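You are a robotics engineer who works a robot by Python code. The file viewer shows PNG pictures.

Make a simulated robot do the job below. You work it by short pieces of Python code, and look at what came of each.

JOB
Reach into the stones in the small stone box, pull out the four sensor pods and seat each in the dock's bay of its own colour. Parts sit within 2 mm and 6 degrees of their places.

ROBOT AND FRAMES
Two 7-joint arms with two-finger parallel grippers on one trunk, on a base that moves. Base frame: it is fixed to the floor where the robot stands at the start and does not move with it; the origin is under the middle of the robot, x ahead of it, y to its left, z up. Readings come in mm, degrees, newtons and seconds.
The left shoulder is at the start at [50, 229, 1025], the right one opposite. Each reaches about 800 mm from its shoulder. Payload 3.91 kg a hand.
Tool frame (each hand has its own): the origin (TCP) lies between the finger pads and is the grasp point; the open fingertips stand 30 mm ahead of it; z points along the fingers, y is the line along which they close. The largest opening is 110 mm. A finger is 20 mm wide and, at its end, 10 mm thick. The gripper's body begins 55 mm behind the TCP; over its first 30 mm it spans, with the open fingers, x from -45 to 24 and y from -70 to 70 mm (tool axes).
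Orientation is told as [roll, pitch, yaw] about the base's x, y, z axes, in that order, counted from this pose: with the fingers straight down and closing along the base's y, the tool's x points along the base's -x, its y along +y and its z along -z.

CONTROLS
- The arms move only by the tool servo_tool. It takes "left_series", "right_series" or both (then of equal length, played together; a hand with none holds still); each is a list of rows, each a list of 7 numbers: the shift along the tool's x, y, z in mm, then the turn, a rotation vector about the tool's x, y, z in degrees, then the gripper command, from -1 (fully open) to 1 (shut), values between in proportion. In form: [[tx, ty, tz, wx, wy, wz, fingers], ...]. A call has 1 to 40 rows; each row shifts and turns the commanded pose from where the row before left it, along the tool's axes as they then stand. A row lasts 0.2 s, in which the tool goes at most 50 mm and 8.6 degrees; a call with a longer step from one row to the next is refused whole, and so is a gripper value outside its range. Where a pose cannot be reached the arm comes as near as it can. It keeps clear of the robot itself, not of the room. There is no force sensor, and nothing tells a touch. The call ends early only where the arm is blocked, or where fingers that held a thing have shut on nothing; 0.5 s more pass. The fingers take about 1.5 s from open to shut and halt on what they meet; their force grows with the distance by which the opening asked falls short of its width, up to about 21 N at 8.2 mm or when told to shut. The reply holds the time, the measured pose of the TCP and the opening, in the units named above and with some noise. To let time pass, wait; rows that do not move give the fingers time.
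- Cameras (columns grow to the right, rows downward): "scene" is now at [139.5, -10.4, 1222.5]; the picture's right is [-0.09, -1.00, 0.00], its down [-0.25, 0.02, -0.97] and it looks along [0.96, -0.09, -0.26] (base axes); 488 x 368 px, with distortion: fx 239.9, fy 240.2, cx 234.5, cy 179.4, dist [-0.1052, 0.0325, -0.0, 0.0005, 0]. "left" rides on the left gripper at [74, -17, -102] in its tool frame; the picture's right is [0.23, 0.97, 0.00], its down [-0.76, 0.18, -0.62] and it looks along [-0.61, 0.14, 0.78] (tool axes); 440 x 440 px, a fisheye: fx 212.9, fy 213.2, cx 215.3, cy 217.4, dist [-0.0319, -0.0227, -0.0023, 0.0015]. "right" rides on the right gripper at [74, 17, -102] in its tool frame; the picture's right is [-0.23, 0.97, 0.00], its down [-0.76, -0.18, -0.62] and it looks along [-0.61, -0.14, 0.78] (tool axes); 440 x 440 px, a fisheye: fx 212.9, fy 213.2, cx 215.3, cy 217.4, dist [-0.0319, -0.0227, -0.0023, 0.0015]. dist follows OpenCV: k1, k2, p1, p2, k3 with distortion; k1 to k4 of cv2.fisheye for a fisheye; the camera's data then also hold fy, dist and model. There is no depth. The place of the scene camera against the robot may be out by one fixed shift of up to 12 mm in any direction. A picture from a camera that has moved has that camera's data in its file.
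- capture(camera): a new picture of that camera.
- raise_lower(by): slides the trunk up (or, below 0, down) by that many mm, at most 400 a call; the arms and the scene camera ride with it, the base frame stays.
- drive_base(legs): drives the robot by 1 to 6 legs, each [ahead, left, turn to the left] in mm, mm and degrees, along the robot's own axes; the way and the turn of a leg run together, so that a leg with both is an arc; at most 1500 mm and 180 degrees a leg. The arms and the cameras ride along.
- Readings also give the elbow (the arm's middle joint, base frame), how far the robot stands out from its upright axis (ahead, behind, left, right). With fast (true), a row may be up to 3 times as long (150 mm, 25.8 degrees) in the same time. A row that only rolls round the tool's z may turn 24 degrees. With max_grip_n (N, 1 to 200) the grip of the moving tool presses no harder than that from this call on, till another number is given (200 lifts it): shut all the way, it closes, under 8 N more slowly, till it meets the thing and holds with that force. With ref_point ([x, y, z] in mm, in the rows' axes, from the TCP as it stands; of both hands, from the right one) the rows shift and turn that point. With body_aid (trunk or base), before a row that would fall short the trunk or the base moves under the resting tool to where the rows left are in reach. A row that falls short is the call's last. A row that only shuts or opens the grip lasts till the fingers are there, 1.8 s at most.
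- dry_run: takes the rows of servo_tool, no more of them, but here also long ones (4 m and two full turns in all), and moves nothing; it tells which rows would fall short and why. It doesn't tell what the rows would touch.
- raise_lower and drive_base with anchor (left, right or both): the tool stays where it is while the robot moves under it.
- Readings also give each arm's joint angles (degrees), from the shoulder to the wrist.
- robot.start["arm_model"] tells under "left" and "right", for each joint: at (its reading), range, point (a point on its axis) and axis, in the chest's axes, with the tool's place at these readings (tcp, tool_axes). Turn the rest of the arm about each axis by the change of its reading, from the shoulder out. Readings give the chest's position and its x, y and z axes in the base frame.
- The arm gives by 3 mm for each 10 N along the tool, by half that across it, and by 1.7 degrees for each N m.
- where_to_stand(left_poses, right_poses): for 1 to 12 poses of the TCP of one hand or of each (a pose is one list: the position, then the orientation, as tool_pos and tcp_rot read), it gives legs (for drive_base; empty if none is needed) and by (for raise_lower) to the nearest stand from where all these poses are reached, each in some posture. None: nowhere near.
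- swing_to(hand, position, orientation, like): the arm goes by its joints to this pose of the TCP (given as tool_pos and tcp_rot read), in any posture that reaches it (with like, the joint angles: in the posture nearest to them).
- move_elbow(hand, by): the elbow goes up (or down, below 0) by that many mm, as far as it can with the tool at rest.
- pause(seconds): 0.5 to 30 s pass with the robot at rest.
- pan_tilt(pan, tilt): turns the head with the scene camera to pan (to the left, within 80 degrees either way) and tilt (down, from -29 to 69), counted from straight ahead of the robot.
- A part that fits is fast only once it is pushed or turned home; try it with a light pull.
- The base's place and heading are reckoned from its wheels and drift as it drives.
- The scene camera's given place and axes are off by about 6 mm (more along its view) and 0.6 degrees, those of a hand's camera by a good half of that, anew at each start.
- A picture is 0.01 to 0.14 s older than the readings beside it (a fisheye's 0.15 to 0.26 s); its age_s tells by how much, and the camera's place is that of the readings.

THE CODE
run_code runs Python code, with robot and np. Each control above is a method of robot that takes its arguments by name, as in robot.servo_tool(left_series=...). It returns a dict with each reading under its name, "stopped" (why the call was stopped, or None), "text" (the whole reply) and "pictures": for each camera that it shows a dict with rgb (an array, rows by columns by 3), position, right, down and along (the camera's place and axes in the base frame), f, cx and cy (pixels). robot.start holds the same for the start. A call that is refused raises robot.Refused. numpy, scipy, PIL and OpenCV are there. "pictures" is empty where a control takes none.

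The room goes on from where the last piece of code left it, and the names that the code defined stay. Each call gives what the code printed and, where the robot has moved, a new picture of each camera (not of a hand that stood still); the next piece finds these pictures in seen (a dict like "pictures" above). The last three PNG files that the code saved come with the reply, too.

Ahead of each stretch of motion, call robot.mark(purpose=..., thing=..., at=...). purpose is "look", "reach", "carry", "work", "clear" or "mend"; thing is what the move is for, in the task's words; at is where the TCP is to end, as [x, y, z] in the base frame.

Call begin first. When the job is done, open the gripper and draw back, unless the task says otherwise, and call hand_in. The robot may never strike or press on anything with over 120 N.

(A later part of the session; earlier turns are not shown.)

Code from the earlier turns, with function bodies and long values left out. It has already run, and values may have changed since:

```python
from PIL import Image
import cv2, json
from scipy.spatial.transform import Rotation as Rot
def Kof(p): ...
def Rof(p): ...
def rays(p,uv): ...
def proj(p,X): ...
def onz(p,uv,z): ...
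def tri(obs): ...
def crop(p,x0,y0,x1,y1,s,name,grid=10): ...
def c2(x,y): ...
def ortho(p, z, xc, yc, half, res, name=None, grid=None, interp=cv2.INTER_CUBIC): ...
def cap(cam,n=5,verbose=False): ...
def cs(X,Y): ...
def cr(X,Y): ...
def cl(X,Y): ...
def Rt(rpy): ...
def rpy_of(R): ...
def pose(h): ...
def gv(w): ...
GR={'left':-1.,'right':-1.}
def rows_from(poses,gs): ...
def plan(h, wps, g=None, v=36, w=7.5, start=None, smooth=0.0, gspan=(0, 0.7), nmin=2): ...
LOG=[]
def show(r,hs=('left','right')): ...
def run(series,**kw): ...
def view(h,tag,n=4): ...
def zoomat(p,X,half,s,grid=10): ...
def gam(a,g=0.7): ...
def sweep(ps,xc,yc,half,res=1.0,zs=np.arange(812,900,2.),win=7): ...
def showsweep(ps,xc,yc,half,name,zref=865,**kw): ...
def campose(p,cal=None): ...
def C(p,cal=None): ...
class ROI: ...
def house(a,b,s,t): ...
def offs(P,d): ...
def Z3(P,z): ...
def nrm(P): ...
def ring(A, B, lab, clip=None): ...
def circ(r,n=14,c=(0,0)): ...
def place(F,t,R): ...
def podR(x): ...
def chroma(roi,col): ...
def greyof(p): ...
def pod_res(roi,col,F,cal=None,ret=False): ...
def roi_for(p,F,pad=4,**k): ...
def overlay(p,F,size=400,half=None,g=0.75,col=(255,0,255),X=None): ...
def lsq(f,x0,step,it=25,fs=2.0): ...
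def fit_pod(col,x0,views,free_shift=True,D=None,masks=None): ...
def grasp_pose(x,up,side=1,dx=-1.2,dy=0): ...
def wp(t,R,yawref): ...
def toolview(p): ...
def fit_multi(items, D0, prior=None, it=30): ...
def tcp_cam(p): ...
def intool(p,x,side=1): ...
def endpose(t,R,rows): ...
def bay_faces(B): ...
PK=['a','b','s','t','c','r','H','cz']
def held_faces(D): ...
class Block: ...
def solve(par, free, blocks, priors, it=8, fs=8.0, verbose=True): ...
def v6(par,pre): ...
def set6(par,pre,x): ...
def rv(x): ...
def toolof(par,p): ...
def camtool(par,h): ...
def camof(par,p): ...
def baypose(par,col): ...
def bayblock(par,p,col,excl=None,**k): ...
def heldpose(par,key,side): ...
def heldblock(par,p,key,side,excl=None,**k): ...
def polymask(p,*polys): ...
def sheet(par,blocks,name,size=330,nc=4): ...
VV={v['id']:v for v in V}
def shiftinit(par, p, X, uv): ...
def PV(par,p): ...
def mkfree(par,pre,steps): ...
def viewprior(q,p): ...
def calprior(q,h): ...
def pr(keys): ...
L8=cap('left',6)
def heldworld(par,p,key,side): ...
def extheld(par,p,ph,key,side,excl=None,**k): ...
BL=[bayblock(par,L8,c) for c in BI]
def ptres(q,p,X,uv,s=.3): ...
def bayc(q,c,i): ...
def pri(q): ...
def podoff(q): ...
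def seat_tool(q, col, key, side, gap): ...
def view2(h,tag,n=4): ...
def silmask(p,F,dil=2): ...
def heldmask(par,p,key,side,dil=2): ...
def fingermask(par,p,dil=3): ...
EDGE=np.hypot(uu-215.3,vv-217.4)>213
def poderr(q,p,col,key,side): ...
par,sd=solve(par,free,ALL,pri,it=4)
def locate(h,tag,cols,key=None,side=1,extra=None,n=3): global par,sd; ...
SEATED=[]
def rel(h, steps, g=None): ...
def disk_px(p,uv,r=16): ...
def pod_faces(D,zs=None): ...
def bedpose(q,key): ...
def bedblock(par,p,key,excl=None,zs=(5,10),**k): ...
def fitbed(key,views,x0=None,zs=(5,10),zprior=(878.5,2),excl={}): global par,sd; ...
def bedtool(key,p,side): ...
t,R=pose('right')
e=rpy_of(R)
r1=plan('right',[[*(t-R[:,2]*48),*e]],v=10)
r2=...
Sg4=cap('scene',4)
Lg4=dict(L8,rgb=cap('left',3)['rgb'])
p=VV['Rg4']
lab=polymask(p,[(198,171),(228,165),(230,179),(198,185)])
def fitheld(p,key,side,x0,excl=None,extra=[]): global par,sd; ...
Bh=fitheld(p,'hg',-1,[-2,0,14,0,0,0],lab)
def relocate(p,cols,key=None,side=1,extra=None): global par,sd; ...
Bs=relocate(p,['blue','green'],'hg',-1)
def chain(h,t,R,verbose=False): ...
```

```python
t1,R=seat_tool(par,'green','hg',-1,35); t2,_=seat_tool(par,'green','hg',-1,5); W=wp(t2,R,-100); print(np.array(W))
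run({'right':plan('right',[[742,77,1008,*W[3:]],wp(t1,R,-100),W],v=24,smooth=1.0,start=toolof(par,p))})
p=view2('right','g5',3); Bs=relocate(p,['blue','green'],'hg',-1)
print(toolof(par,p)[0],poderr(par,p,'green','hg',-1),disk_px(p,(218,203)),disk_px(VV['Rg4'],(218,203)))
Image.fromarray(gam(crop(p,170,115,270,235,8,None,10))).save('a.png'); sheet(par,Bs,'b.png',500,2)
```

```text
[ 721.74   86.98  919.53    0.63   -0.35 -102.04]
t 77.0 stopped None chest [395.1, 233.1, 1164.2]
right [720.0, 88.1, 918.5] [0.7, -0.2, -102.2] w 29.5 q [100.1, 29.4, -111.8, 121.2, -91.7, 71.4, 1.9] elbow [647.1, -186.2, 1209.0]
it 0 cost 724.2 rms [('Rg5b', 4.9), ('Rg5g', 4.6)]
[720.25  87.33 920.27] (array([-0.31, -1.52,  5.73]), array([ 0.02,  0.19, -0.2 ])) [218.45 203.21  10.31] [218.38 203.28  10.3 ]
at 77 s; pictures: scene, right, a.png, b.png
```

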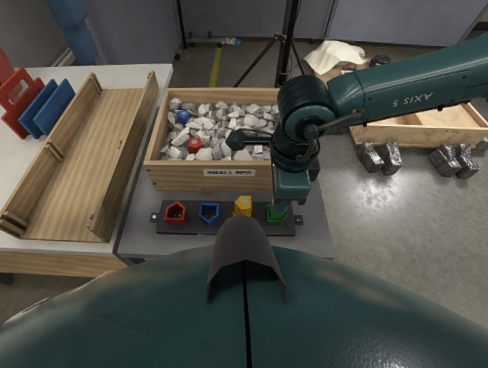

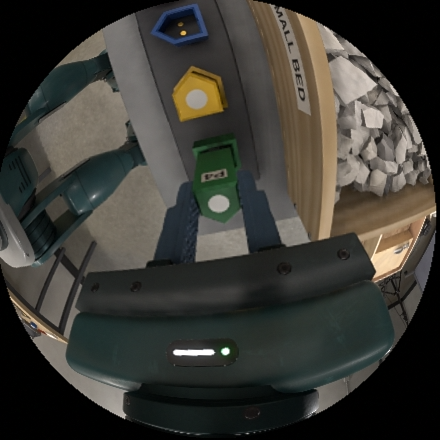

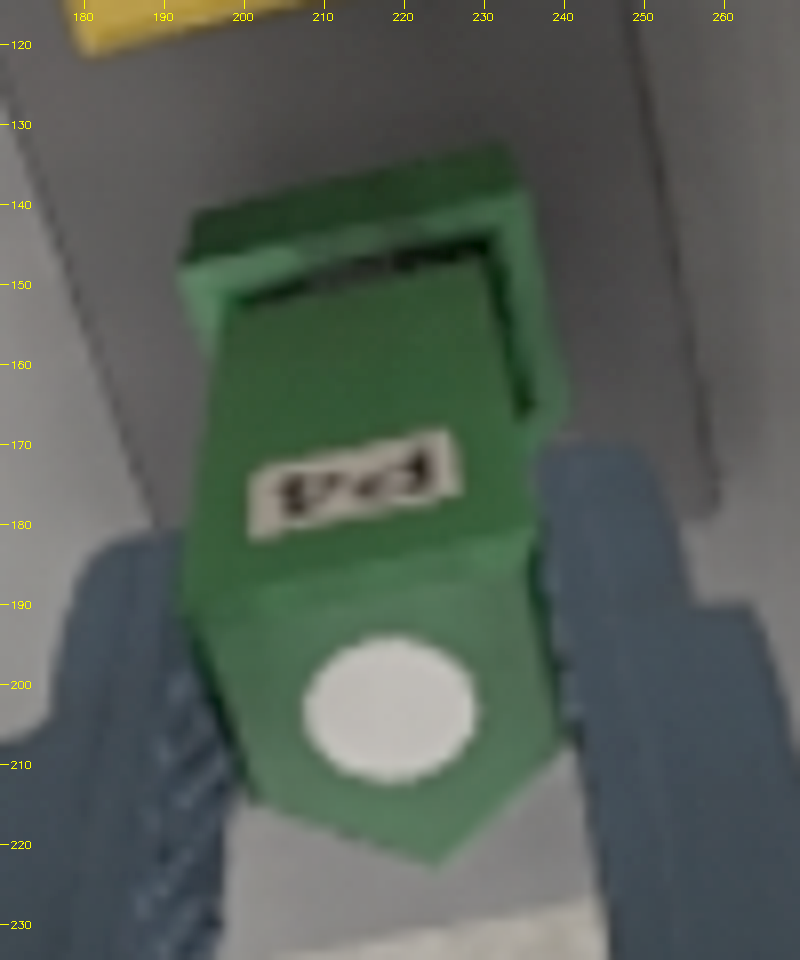

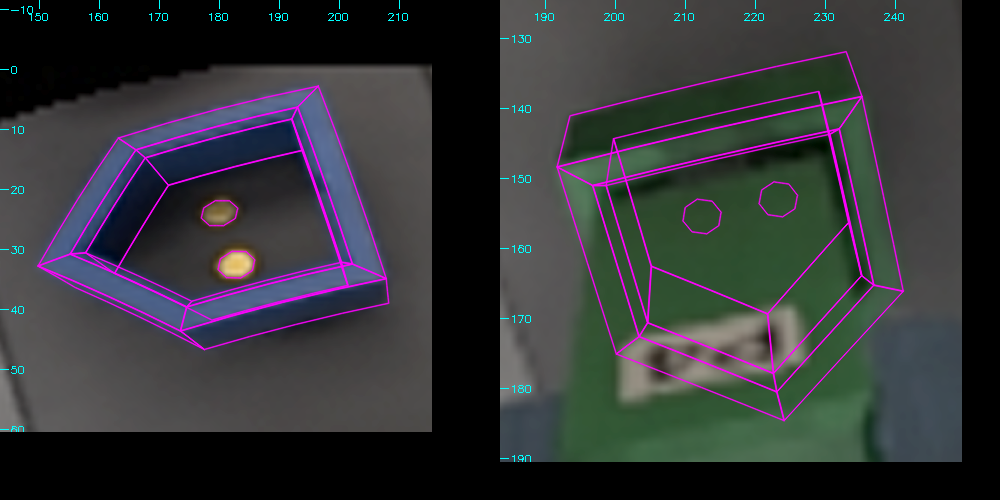

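```python
_,Rb=baypose(par,'green')
run({'right':rel('right',[Rb@[.25,1.2,-2],[0,0,-2],[0,0,-2],[0,0,-2],[0,0,-2],[0,0,-2]])})
p=view2('right','g6',2); Bs=relocate(p,['blue','green'],'hg',-1)
print(toolof(par,p)[0],poderr(par,p,'green','hg',-1),disk_px(p,(218,203)))
Image.fromarray(gam(crop(p,170,115,270,235,8,None,10))).save('a.png')
```

```text
t 78.6 stopped None chest [394.8, 231.8, 1164.5]
right [723.4, 86.6, 906.1] [0.2, -0.3, -102.2] w 29.5 q [99.3, 28.8, -113.3, 119.9, -92.4, 70.0, 1.3] elbow [649.4, -183.7, 1203.8]
it 0 cost 619.0 rms [('Rg6b', 5.0), ('Rg6g', 3.0)]
[722.44  86.71 908.15] (array([ 0.05,  0.14, -6.39]), array([-0.43,  0.06, -0.1 ])) [218.45 203.21  10.31]
at 79 s; pictures: scene, right, a.png
```

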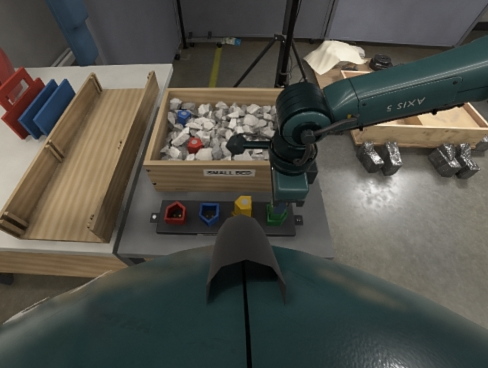

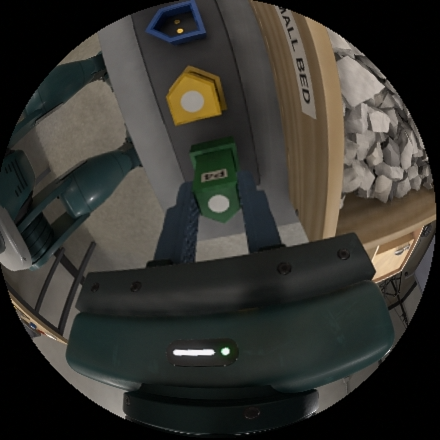

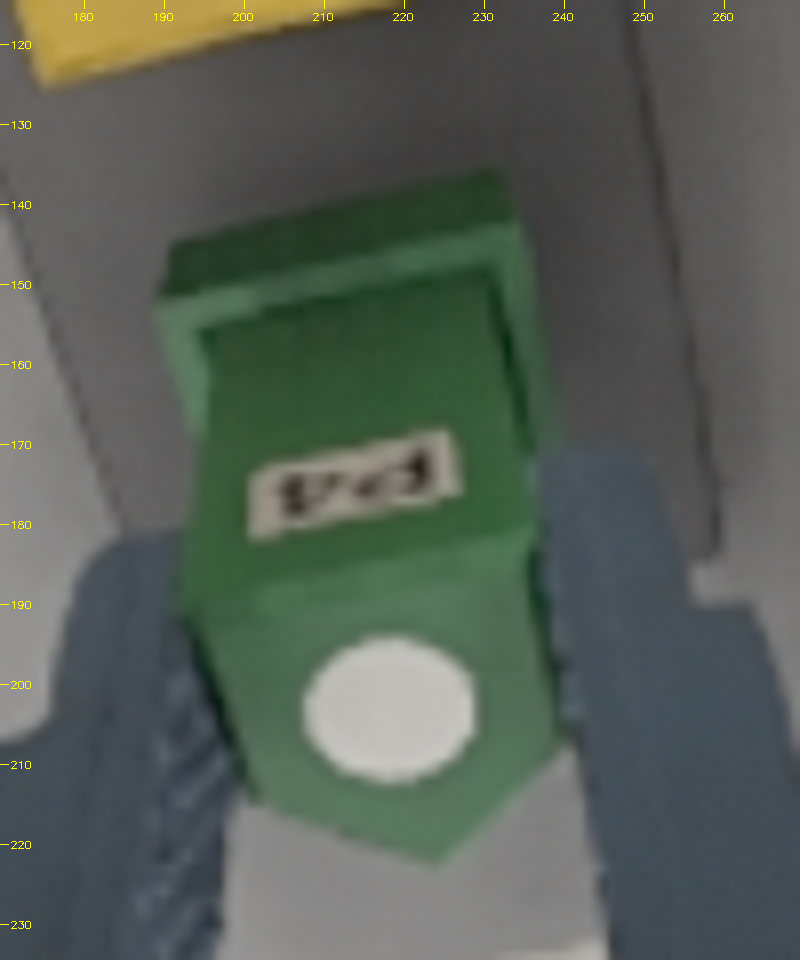

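```python
robot.mark(purpose="work",thing="green sensor pod",at=[722,87,892])
run({'right':rel('right',[Rb@[0,-.7,-4],[0,0,-5.5],[0,0,-5],[0,0,-3.5],[0,0,-3],[0,0,-2]])})
p=view2('right','g7',2); Bs=relocate(p,['blue','yellow','green'],'hg',-1)
print(toolof(par,p)[0],poderr(par,p,'green','hg',-1),disk_px(p,(218,203)))
Image.fromarray(gam(crop(p,150,50,290,235,5,None,10))).save('a.png')
# next pods, from the standing left and scene cameras
Lg7=dict(L8,rgb=cap('left',5)['rgb'])
for k,uv,uv2 in(('red',(161.8,186.3),(194,141.3)),('blue',(172.3,220.3),(183.8,112.7))):
    print(k,tri([(PV(par,Lg7),uv),(PV(par,Sg4),uv2)]))
Image.fromarray(np.vstack([np.hstack([gam(ortho(PV(par,q),880,x,y,40,0.22,None,20)) for q in(Lg7,Sg4,VV['Ry8'],VV['Ry7'])]) for x,y in((916,230),(1018,250))])).save('b.png')
```

```text
t 80.0 stopped None chest [392.5, 233.6, 1165.5]
right [723.6, 88.0, 894.1] [0.7, -0.4, -102.0] w 29.5 q [97.5, 28.2, -114.4, 119.2, -95.0, 69.1, 2.0] elbow [653.7, -181.1, 1191.7]
it 0 cost 773.2 rms [('Rg7b', 5.1), ('Rg7y', 5.4), ('Rg7g', 2.2)]
[722.2   87.05 892.78] (array([  0.07,   0.38, -21.73]), array([-0.04, -0.17, -0.07])) [218.45 203.21  10.31]
red (array([920.05, 232.14, 875.24]), [[0.1, -0.1], [0.1, -0.1]])
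blue (array([1030.47,  250.42,  874.41]), [[-0.0, 0.0], [-0.0, 0.0]])
at 80 s; pictures: scene, right, a.png, b.png
```

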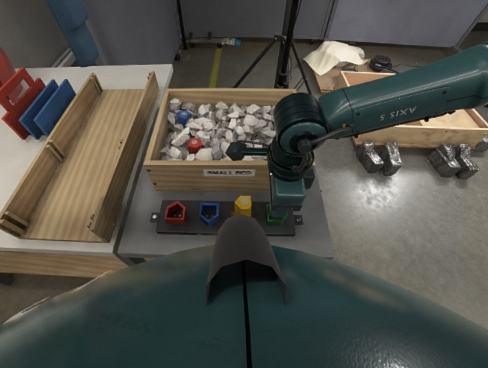

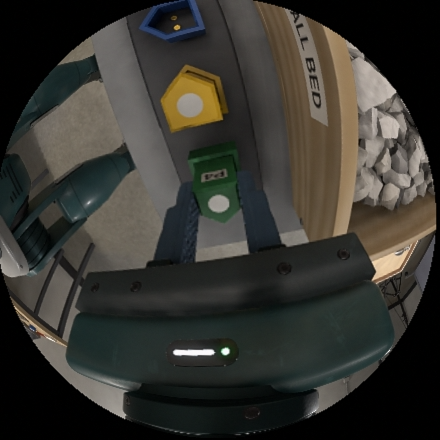

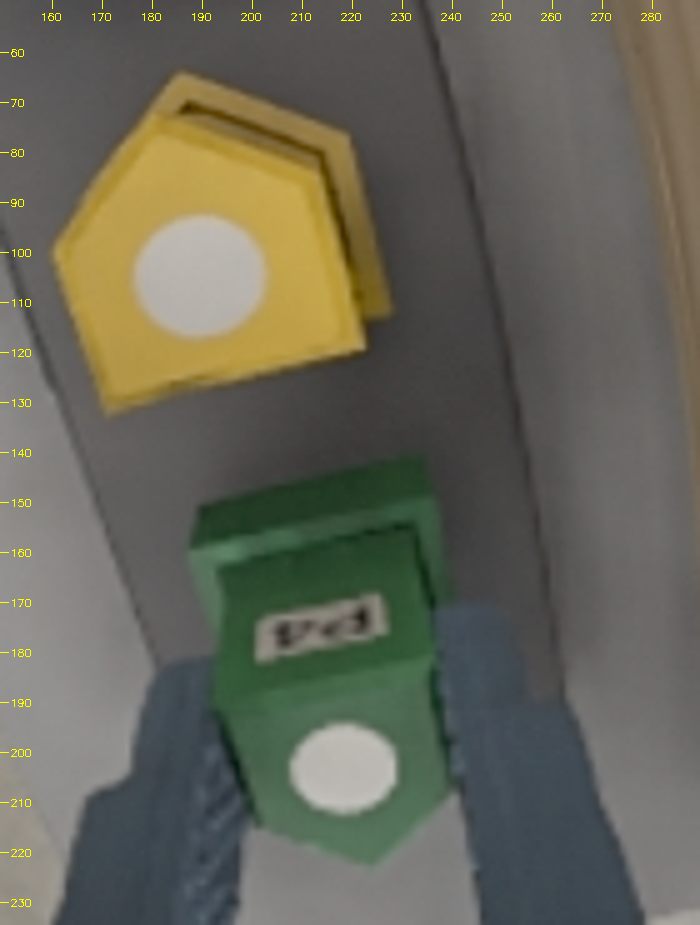

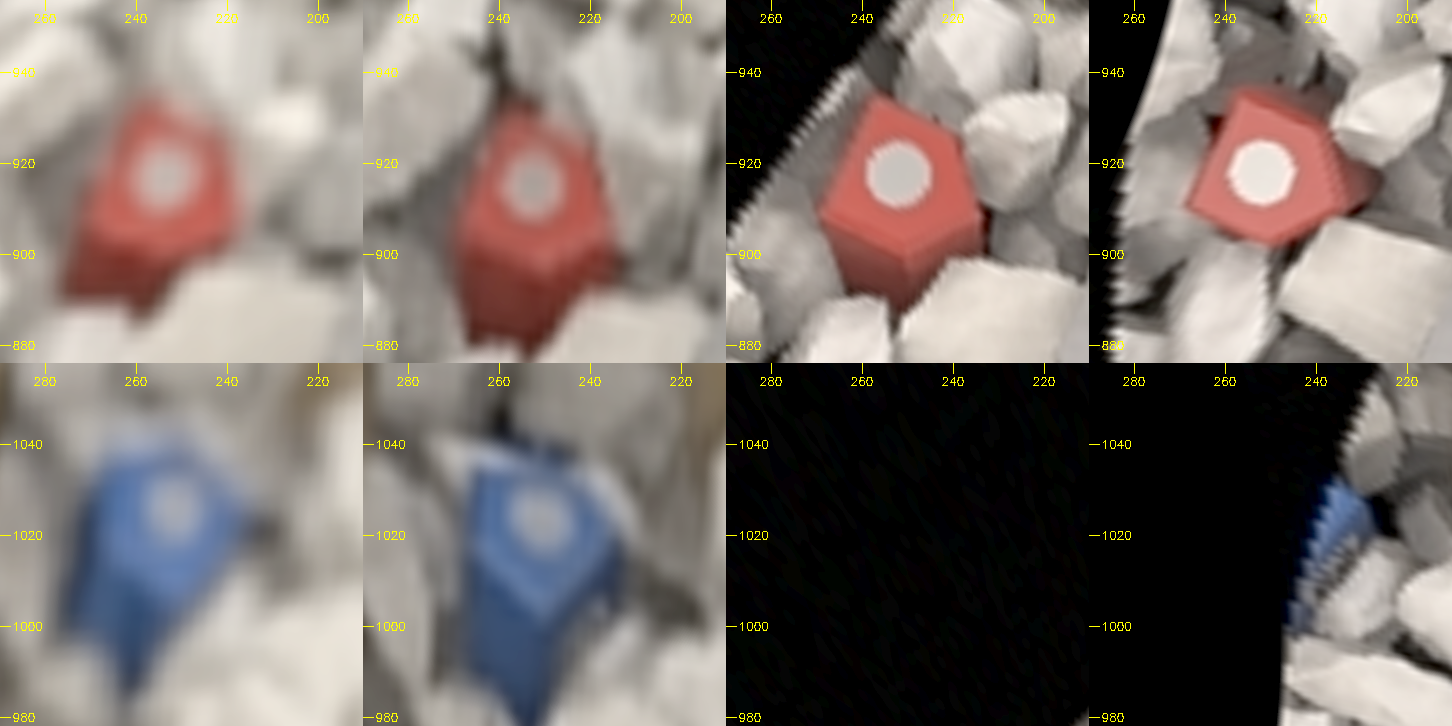

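```python
robot.mark(purpose="clear",thing="green sensor pod",at=[712,-10,1020])
r0=rel('right',[[0,0,4],[0,0,2.5]])+[[0,0,0,0,0,0,gv(42)]]+rel('right',[[0,0,8],[0,0,16],[0,0,18]],g=gv(42))
st=endpose(*pose('right'),r0); st=(st[0]-[0,0,7],st[1]); GR['right']=gv(42)
r1=plan('right',[[720,72,965,0,0,-82],[712,-10,1020,0,0,-12]],w=8.2,smooth=1.2,start=st)
print(robot.dry_run(right_series=r0+r1)['text'])
run({'right':r0+r1}); SEATED.append('green')
RO=view2('right','obs',4); Sb=cap('scene',6); Sb['id']='Sb'
for hd in(165,237,309,21,93):
    x,a=fit_pod('blue',[1025,250.5,879,0,0,hd],[PV(par,Lg7),PV(par,Sb)])
```

```text
every row is in reach
t 84.2 stopped None chest [394.1, 233.1, 1163.8]
right [709.7, -12.0, 1018.2] [0.4, 0.0, -11.6] w 42.7 q [109.5, 52.0, -102.8, 126.1, -78.7, 85.0, -106.6] elbow [548.1, -267.9, 1230.1]
blue [1030.27  249.69  876.54   17.09    5.01  186.34    0.13    0.23] sd [1.13 0.31 1.3  0.55 0.66 0.47] cost 888 axis [0.086, -0.293, 0.952]
blue [1028.56  251.49  879.59   12.8     8.33  266.49   -0.43    1.48] sd [1.3  0.36 1.51 0.53 0.53 0.42] cost 998 axis [0.144, -0.221, 0.965]
blue [1038.25  247.46  867.95    9.71    7.78  312.26   -2.24   -0.73] sd [0.79 0.27 0.89 0.54 0.48 0.52] cost 1027 axis [0.135, -0.168, 0.977]
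blue [1029.94  250.22  876.81   11.39    6.47   55.27   -0.18    0.64] sd [1.05 0.29 1.21 0.54 0.51 0.48] cost 753 axis [0.112, -0.197, 0.974]
blue [1033.61  250.41  874.81   11.5     6.87  138.21   -0.85    1.1 ] sd [1.04 0.3  1.24 0.61 0.47 0.53] cost 910 axis [0.119, -0.199, 0.973]
at 84 s; pictures: scene, right
```

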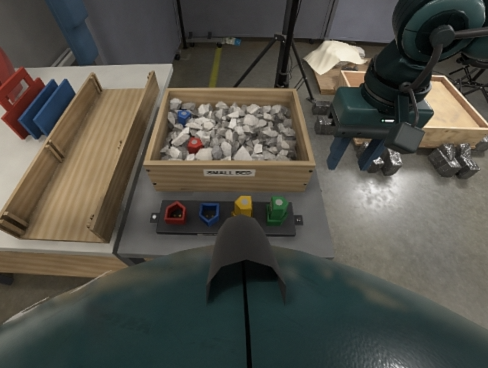

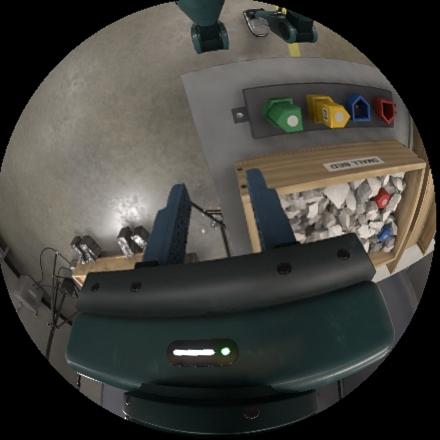

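```python
Bs=relocate(RO,['red','blue','yellow','green']); print(v6(par,'vRobs_'))
xr,a=fit_pod('red',[918,231.5,879,0,0,-113],[PV(par,q) for q in(VV['Ry8'],VV['Ry7'],RO,Sb)])
xb,b=fit_pod('blue',[1029,250.2,877,11,6,55],[PV(par,q) for q in(RO,Lg7,Sb,Sg4)])
Image.fromarray(np.vstack([a,b])).save('a.png')
t,R=grasp_pose(xr,62,side=1,dx=-2.2); W=wp(t,R,60); print(np.array(W))
rows=plan('left',[[t[0]-10,t[1]+5,1010,0,0,W[5]-8],W],v=38,w=8,smooth=1.5,g=gv(37.5)); print(len(rows))
tb,_=baypose(par,'red')
print(robot.dry_run(left_series=plan('left',[W,[*t[:2],888,*W[3:]],[*t[:2],1010,*W[3:]],[*tb[:2],1010,0,0,168.4],[*tb[:2],885,0,0,168.4]],v=60,w=12))['text'])
```

```text
it 1 cost 589.1 rms [('Robsr', 6.7), ('Robsb', 3.6), ('Robsy', 4.3), ('Robsg', 4.1)]
[ 0.54 -0.1  -2.26 -0.15 -0.01 -0.51]
red [ 916.24  231.84  882.53    0.79    0.57 -113.87    2.15    0.43   -0.39   -1.76   -0.47    2.1 ] sd [0.13 0.04 0.24 0.14 0.12 0.13] cost 2809 axis [0.01, -0.014, 1.0]
blue [1022.17  251.07  883.2    11.22    6.22   56.81    0.9     1.82    1.22    0.67    1.04    0.72] sd [0.68 0.42 0.42 0.34 0.31 0.33] cost 1631 axis [0.108, -0.194, 0.975]
[917.74 232.99 944.54   0.84  -0.49  66.12]
12
every row is in reach
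at 84 s; pictures: scene, a.png
```

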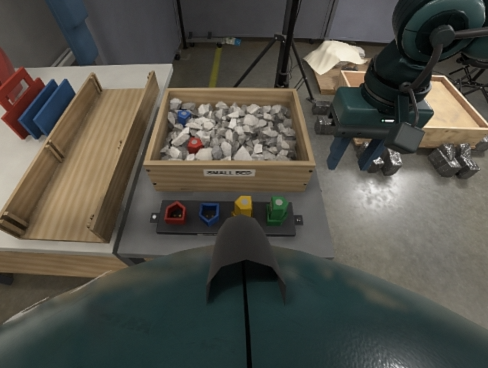

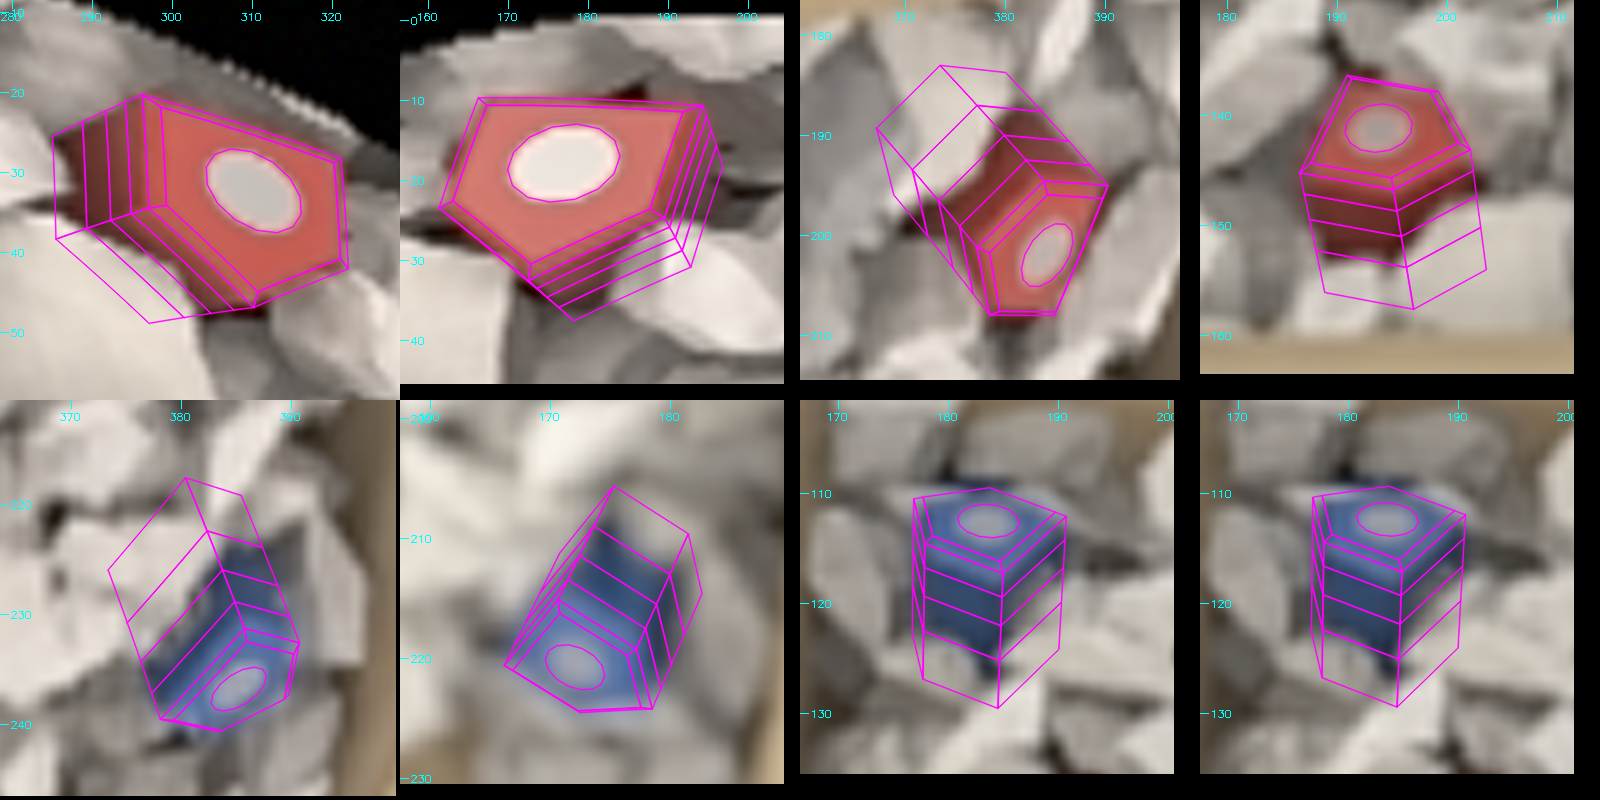

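```python
robot.mark(purpose="reach",thing="red sensor pod",at=[918,233,890])
W[2]=941
rows=plan('left',[[t[0]-10,t[1]+5,1010,0,0,W[5]-8],W],v=38,w=8,smooth=1.5,g=gv(37.5))
run({'left':rows})
p=view2('left','r1',4); Sr1=cap('scene',3); Sr1['id']='Sr1'
def fingerdraw(par,p,box,s):
    o,Q=camtool(par,p['hand']); q=dict(p,position=o,right=Q[:,0],down=Q[:,1],along=Q[:,2]); a=gam(crop(q,*box,s,None,10)); w=p['w']/2
    for sg in(1,-1):
        for P in ([[10,sg*w,-40],[10,sg*w,30],[-10,sg*w,30],[-10,sg*w,-40]],[[10,sg*w,30],[10,sg*(w+10),30],[10,sg*(w+10),0],[10,sg*w,0]]):
            P=np.array(P,float);Q=np.vstack([np.linspace(P[i],P[i+1],10) for i in range(3)])
            cv2.polylines(a,[((proj(q,Q)-box[:2]+.5)*s).round().astype(np.int32)],False,(255,0,255),1,cv2.LINE_AA)
    return a
Image.fromarray(np.hstack([fingerdraw(par,p,(145,120,290,260),5),fingerdraw(par,VV['Rg1'],(142,120,287,260),5)[:,::-1]])).save('a.png')
```

```text
t 87.1 stopped None chest [393.4, 231.8, 1165.0]
left [915.4, 233.2, 941.9] [1.0, -0.6, 66.0] w 37.8 q [95.9, 23.1, -105.1, 82.4, -82.5, 79.3, -45.6] elbow [789.7, 498.8, 1192.3]
at 87 s; pictures: scene, left, a.png
```

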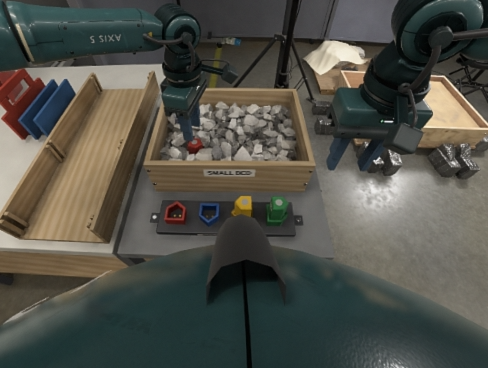

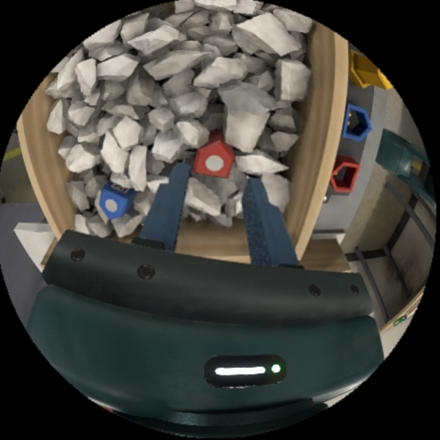

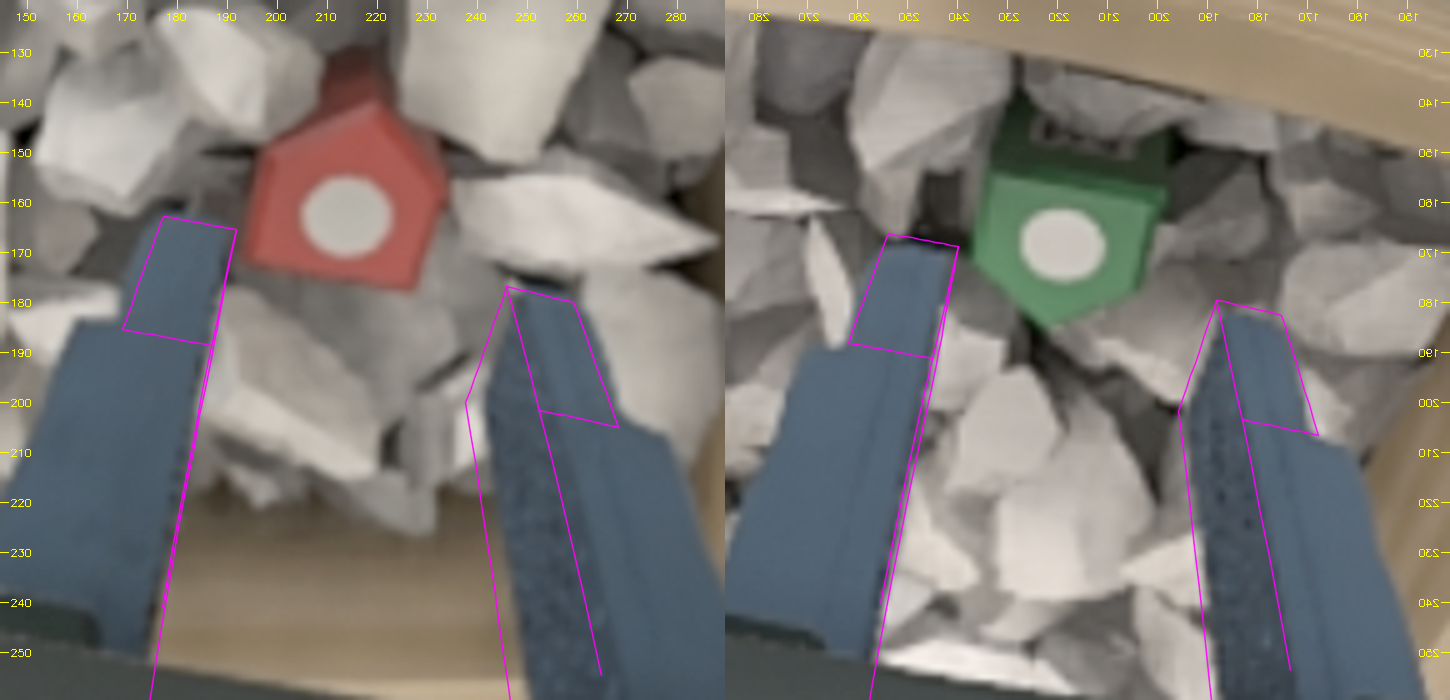

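```python
p=VV['Lr1']; X=onz(PV(par,p),(214,162.7),880)[0]
B1=fitbed('pr',[p],[*X,0,0,-114],zs=(4,7)); print(bedtool('pr',p,1))
X=onz(PV(par,p),(111.5,205),880)[0]
B2=fitbed('pb',[p],[*X,11,6,57],zs=(6,12),zprior=(880,3))
sheet(par,B1+B2,'a.png',500,2)
showsweep([PV(par,q) for q in(p,VV['Ry8'],RO)],916,232,50,'b.png')
```

```text
it 2 cost 512.8 rms [('Lr1pr', 5.4)]
pr [ 915.77  229.11  886.49   -3.06    1.99 -114.7 ] [0.04 0.17 0.36 0.53 0.58 0.32]
(array([ 4.12, -2.22, 54.88]), array([0.41, 4.21, 0.63]))
it 2 cost 394.3 rms [('Lr1pb', 5.6)]
pb [1025.27  251.22  881.51   10.04    0.11   51.79] [0.39 0.31 0.52 0.66 0.62 0.58]
at 87 s; pictures: a.png, b.png
```

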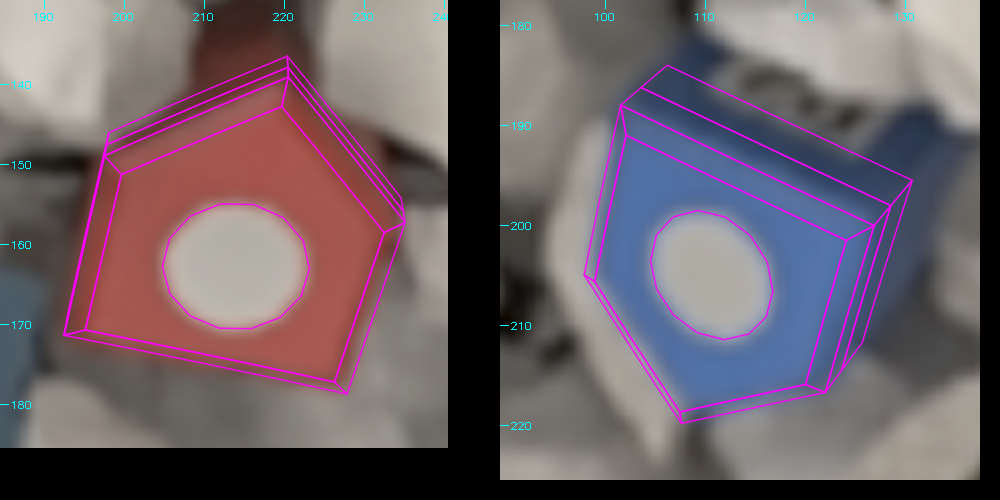

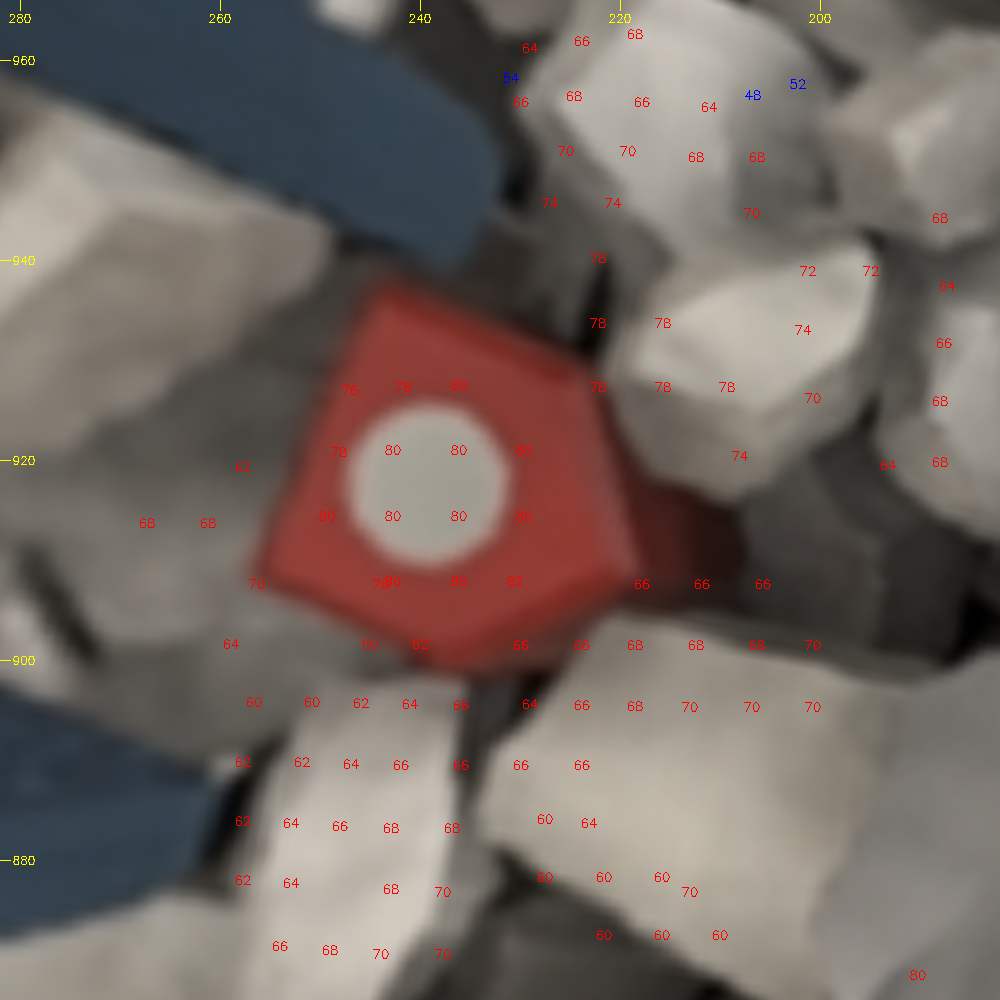

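```python
X=onz(PV(par,p),(214,162.7),880.5)[0]; print(X)
x=np.r_[X,0.3,0.8,-114.2]
t1,R=grasp_pose(x,40,side=1,dx=-2.2,dy=0.5); t2,_=grasp_pose(x,11.5,side=1,dx=-2.2,dy=0.5); print(t2,toolof(par,p)[0])
run({'left':plan('left',[wp(t1,R,60),wp(t2,R,60)],v=8,w=4,start=toolof(par,p))})
p=view2('left','r2',2)
Image.fromarray(gam(crop(p,130,120,300,260,6,None,10))).save('a.png')
```

```text
[916.2  231.78 880.5 ]
[917.72 233.52 891.99] [916.03 232.86 941.44]
t 89.2 stopped None chest [393.4, 232.0, 1165.0]
left [918.7, 236.0, 893.2] [1.0, -0.1, 65.9] w 38.1 q [90.9, 22.5, -106.8, 80.0, -85.6, 74.7, -46.6] elbow [792.2, 492.3, 1164.2]
at 90 s; pictures: scene, left, a.png
```

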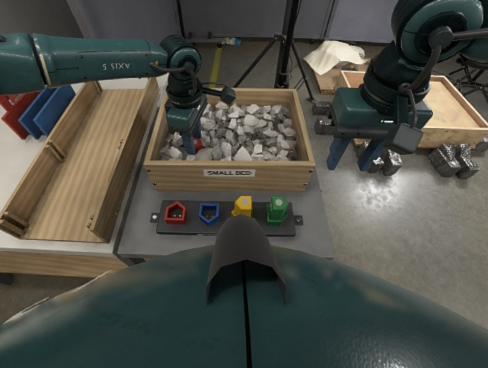

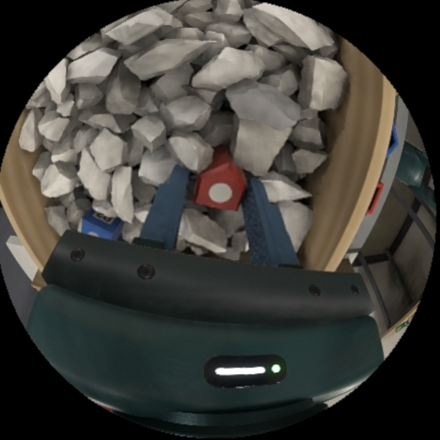

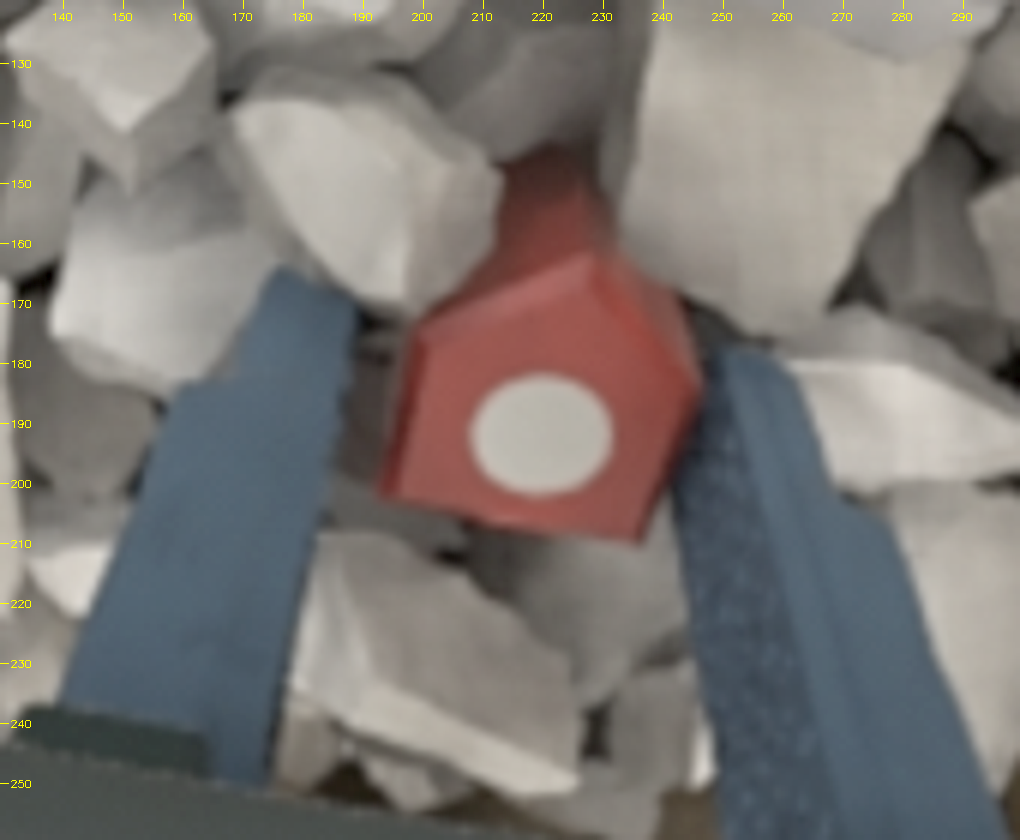

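```python
r=run({'left':[[0,0,0,0,0,0,1]]})
if 28.5<r['left_gripper_width']<31.5:
    robot.mark(purpose="carry",thing="red sensor pod",at=[760,294,890])
    t,R=pose('left'); e=rpy_of(R)
    r1=plan('left',[[*(t-R[:,2]*48),*e]],v=10); r1[-1][2]*=1.6
    r2=plan('left',[[914,240,990,0,0,72],[900,250,1011,0,0,105],[868,270,1011,0,0,160]],v=20,w=8.2,smooth=1.2,start=endpose(t,R,r1)); print(len(r1+r2))
    d=robot.dry_run(left_series=r1+r2)['text']; print(d)
    if d.startswith('every'):
        run({'left':r1+r2})
p=view2('left','r4',4); Sr4=cap('scene',4); Sr4['id']='Sr4'; Rr4=dict(RO,rgb=cap('right',4)['rgb'])
Image.fromarray(gam(crop(p,110,100,320,260,5,None,10))).save('a.png')
```

```text
t 94.2 stopped None chest [393.3, 232.0, 1165.0]
left [918.4, 235.0, 891.7] [1.0, 0.0, 65.9] w 29.7 q [90.8, 22.5, -106.8, 80.2, -85.7, 74.6, -46.6] elbow [792.2, 492.3, 1164.2]
21
every row is in reach
t 99.1 stopped None chest [393.6, 231.9, 1165.3]
left [867.4, 271.1, 1011.7] [0.1, 0.2, 160.2] w 29.3 q [108.5, 33.3, -107.5, 100.3, -76.0, 80.3, 54.4] elbow [769.8, 551.2, 1243.1]
at 99 s; pictures: scene, left, a.png
```

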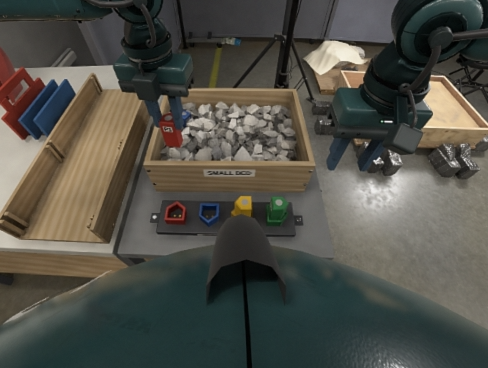

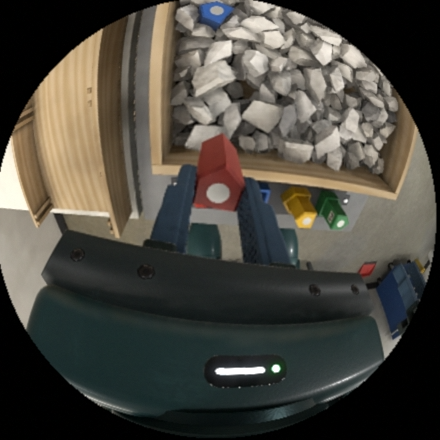

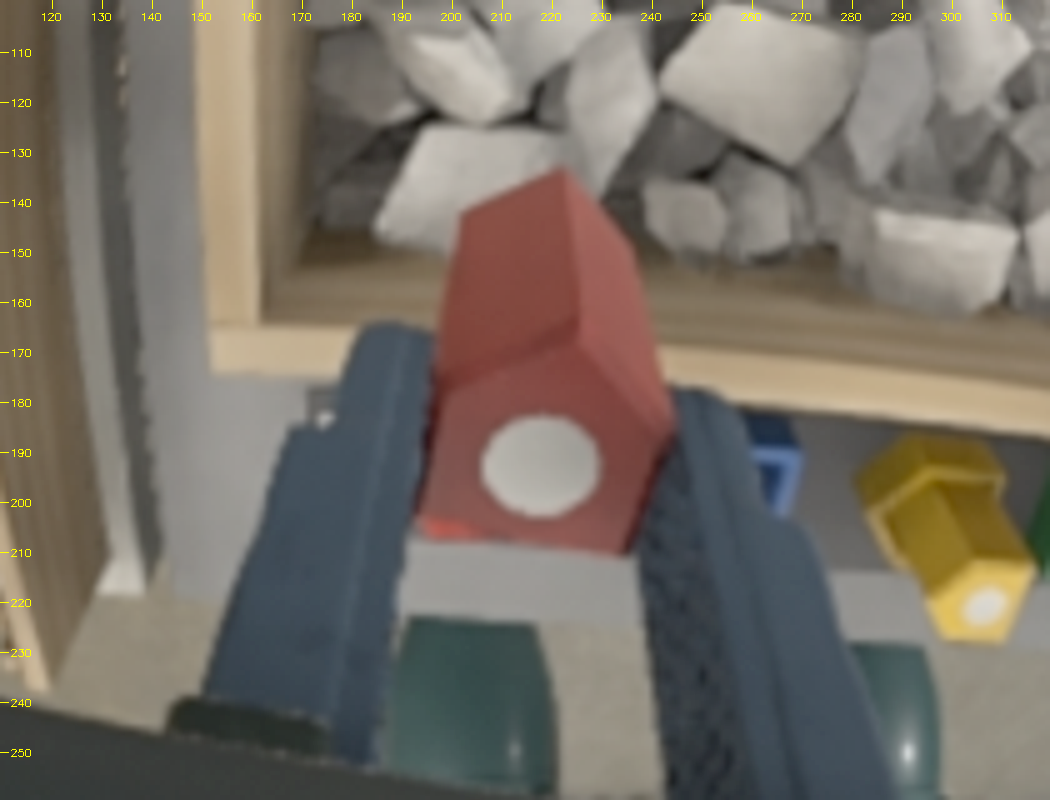

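```python
p=VV['Lr4']
Bh=fitheld(p,'hr',1,[3,-1,11,0,0,0])
# blur check
b=Bh[0]
for sg in(.6,.75,.95,1.15):
    b.roi.sig=sg; print(sg,np.std(b.res(*b.loc(par))).round(2))
b.roi.sig=.95
XR=[extheld(par,Sr4,p,'hr',1),extheld(par,Rr4,p,'hr',1)]
q=VV['Lr1']; wall=polymask(q,[(349,60),(348,100),(344,135),(335,170),(322,205),(300,205),(300,60)])
B1=[bayblock(par,q,c,wall|EDGE) for c in('red','blue')]
def seatedblock(par,p,col,excl=None):
    key='st'+col
    def loc(q):
        o,Q=camof(q,p); t,R=baypose(q,col); e=v6(q,key); t=t+R@(np.array([podoff(q),0,q['H']-21.9])+e[:3]); return Q.T@(t-o),Q.T@R@rv(e[3:]),[q[x] for x in PK]
    return Block(p,loc,lambda D:pod_faces(D,(8,16)),PK,par,excl,name=p['id']+key)
B4=[seatedblock(par,p,c) for c in('yellow','green')]
sheet(par,Bh+XR+B1+B4,'a.png',400,4)
```

```text
it 0 cost 822.4 rms [('Lr4H', 4.5)]
hr [ 4.62 -0.01 10.39 -0.35 -0.5  -0.71] [0.09 0.03 0.15 0.04 0.06 0.16]
0.6 4.98
0.75 4.62
0.95 4.52
1.15 4.75
at 99 s; pictures: a.png
```

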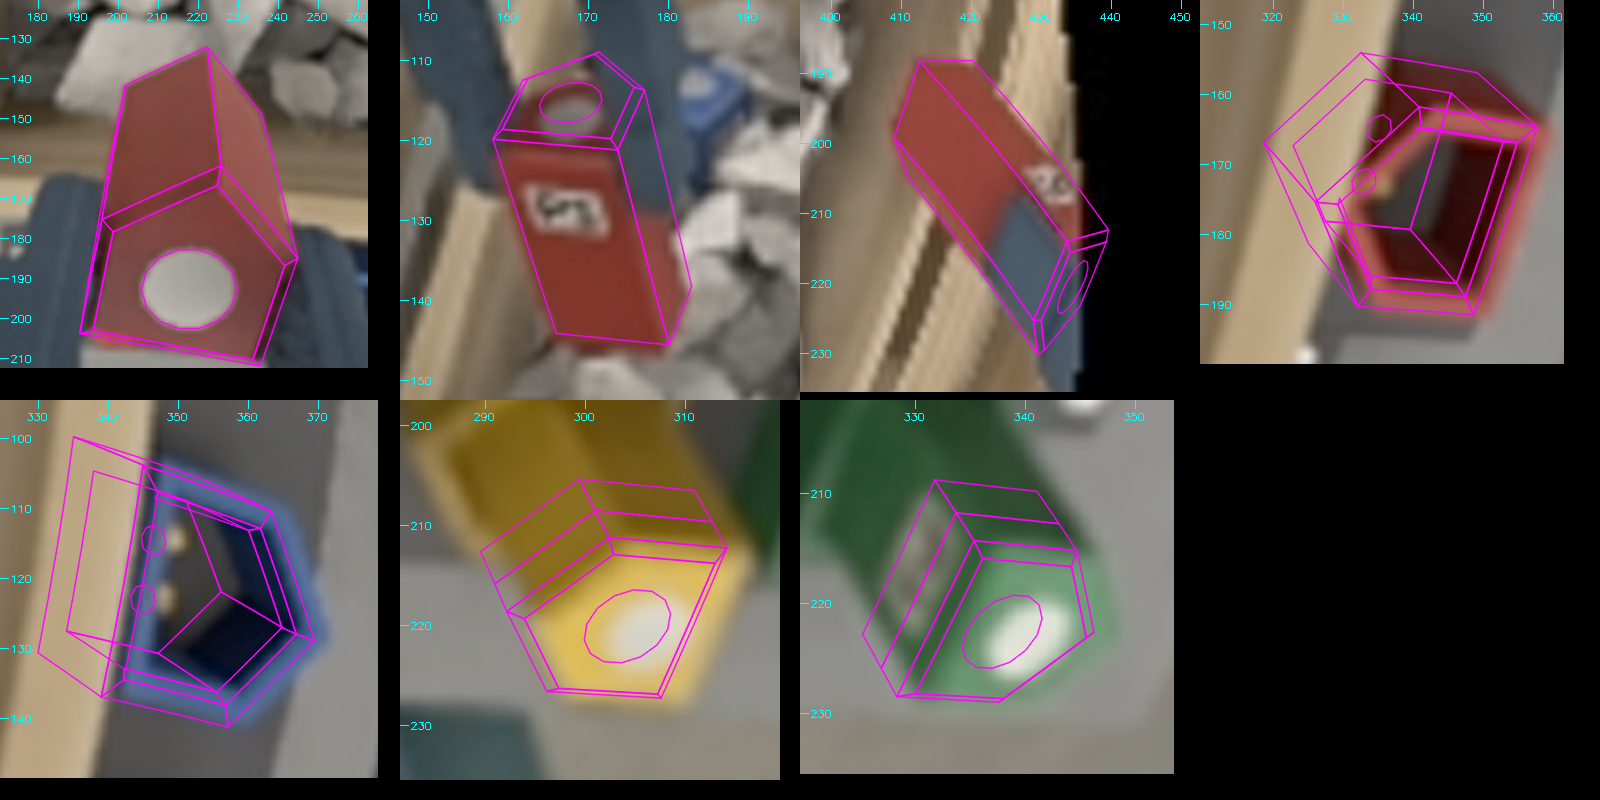

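```python
def seatedtop(q,c):
    t,R=baypose(q,c); return t+R@[podoff(q),0,q['H']-21.9]
def pin(q,c,sg):
    t,R=baypose(q,c); return t+R@[0,sg*q['pin'],-q['bd']]
Lids=['L8','Lr1','Lr4']; frL={}
for i in Lids: frL.update(mkfree(par,'v'+i+'_',(2,1)))
frL.update(mkfree(par,'calleft',(3,1))); frL.update(mkfree(par,'hr',(3,3)))
def priL(q): return np.concatenate([viewprior(q,VV[i]) for i in Lids]+[calprior(q,'left'),[q['hr1']/.4,q['hr3']/.7,q['hr5']/.7]])
def ptsL(q): return np.concatenate([priL(q),ptres(q,L8,[bayc(q,'red',2),bayc(q,'green',2)],uv8),ptres(q,VV['Lr1'],[pin(q,'blue',1),pin(q,'blue',-1),bayc(q,'red',0),[917,232,880]],[(349.7,114.3),(348,123),(360.3,164.3),(214,162.7)],.4),ptres(q,VV['Lr4'],[seatedtop(q,'yellow'),seatedtop(q,'green'),heldworld(q,VV['Lr4'],'hr',1)[0]],[(306.3,220.7),(340,223.3),(217.7,192.7)],.4)])
uv8=proj(PV(par,L8),[bayc(par,'red',2),bayc(par,'green',2)])
par,sd=solve(par,frL,[],ptsL,it=6); print(ptsL(par)[-18:])
XR=[extheld(par,Sr4,p,'hr',1,polymask(Sr4,[(161,124),(172,124),(174,133),(163,133)],[(173,105),(173,122),(176,130.5),(186,130.5),(186,105)],[(150,105),(150,128),(160,128),(159,118),(172,105)])),
    extheld(par,Rr4,p,'hr',1,EDGE|polymask(Rr4,[(426,198),(425,206),(421,216),(430,235),(440,235),(440,198)]))]
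LB=BL+B1+B4+Bh+XR
for k in range(2):
    for b in LB: b.setup(par)
    par,sd=solve(par,frL,LB,priL,it=5)
print([(i,v6(par,'v'+i+'_')) for i in Lids],v6(par,'calleft'),v6(sd,'calleft'),v6(par,'hr'))
sheet(par,Bh+XR+B1+B4,'a.png',400,4)
```

```text
it 1 cost 31.2 rms []
[ 1.08  0.17 -0.11  0.07 -1.47 -0.4  -0.99 -0.77  0.61  1.66  0.32 -0.27 -0.16  0.24  0.09 -0.14  0.1   0.03]
it 4 cost 3018.9 rms [('L8r', 3.2), ('L8b', 2.6), ('L8y', 6.0), ('L8g', 4.0), ('Lr1r', 3.7), ('Lr1b', 5.7), ('Lr4styellow', 4.5), ('Lr4stgreen', 9.4), ('Lr4H', 4.8), ('Sr4X', 11.0), ('RobsX', 10.5)]
it 2 cost 2917.9 rms [('L8r', 3.2), ('L8b', 2.7), ('L8y', 6.0), ('L8g', 4.7), ('Lr1r', 3.8), ('Lr1b', 5.7), ('Lr4styellow', 4.8), ('Lr4stgreen', 8.0), ('Lr4H', 4.5), ('Sr4X', 10.1), ('RobsX', 10.7)]
[('L8', array([-0.45,  1.04,  0.69,  0.01,  0.04,  0.1 ])), ('Lr1', array([ 0.38,  0.99, -0.24, -0.03, -0.02,  0.08])), ('Lr4', array([ 0.39,  0.96, -0.84, -0.07,  0.12, -0.12]))] [-1.44 -0.77  6.9  -0.28 -0.76  0.1 ] [0.56 0.34 0.44 0.06 0.08 0.05] [ 4.39 -0.15 14.45 -0.23 -0.74 -0.1 ]
at 99 s; pictures: a.png
```

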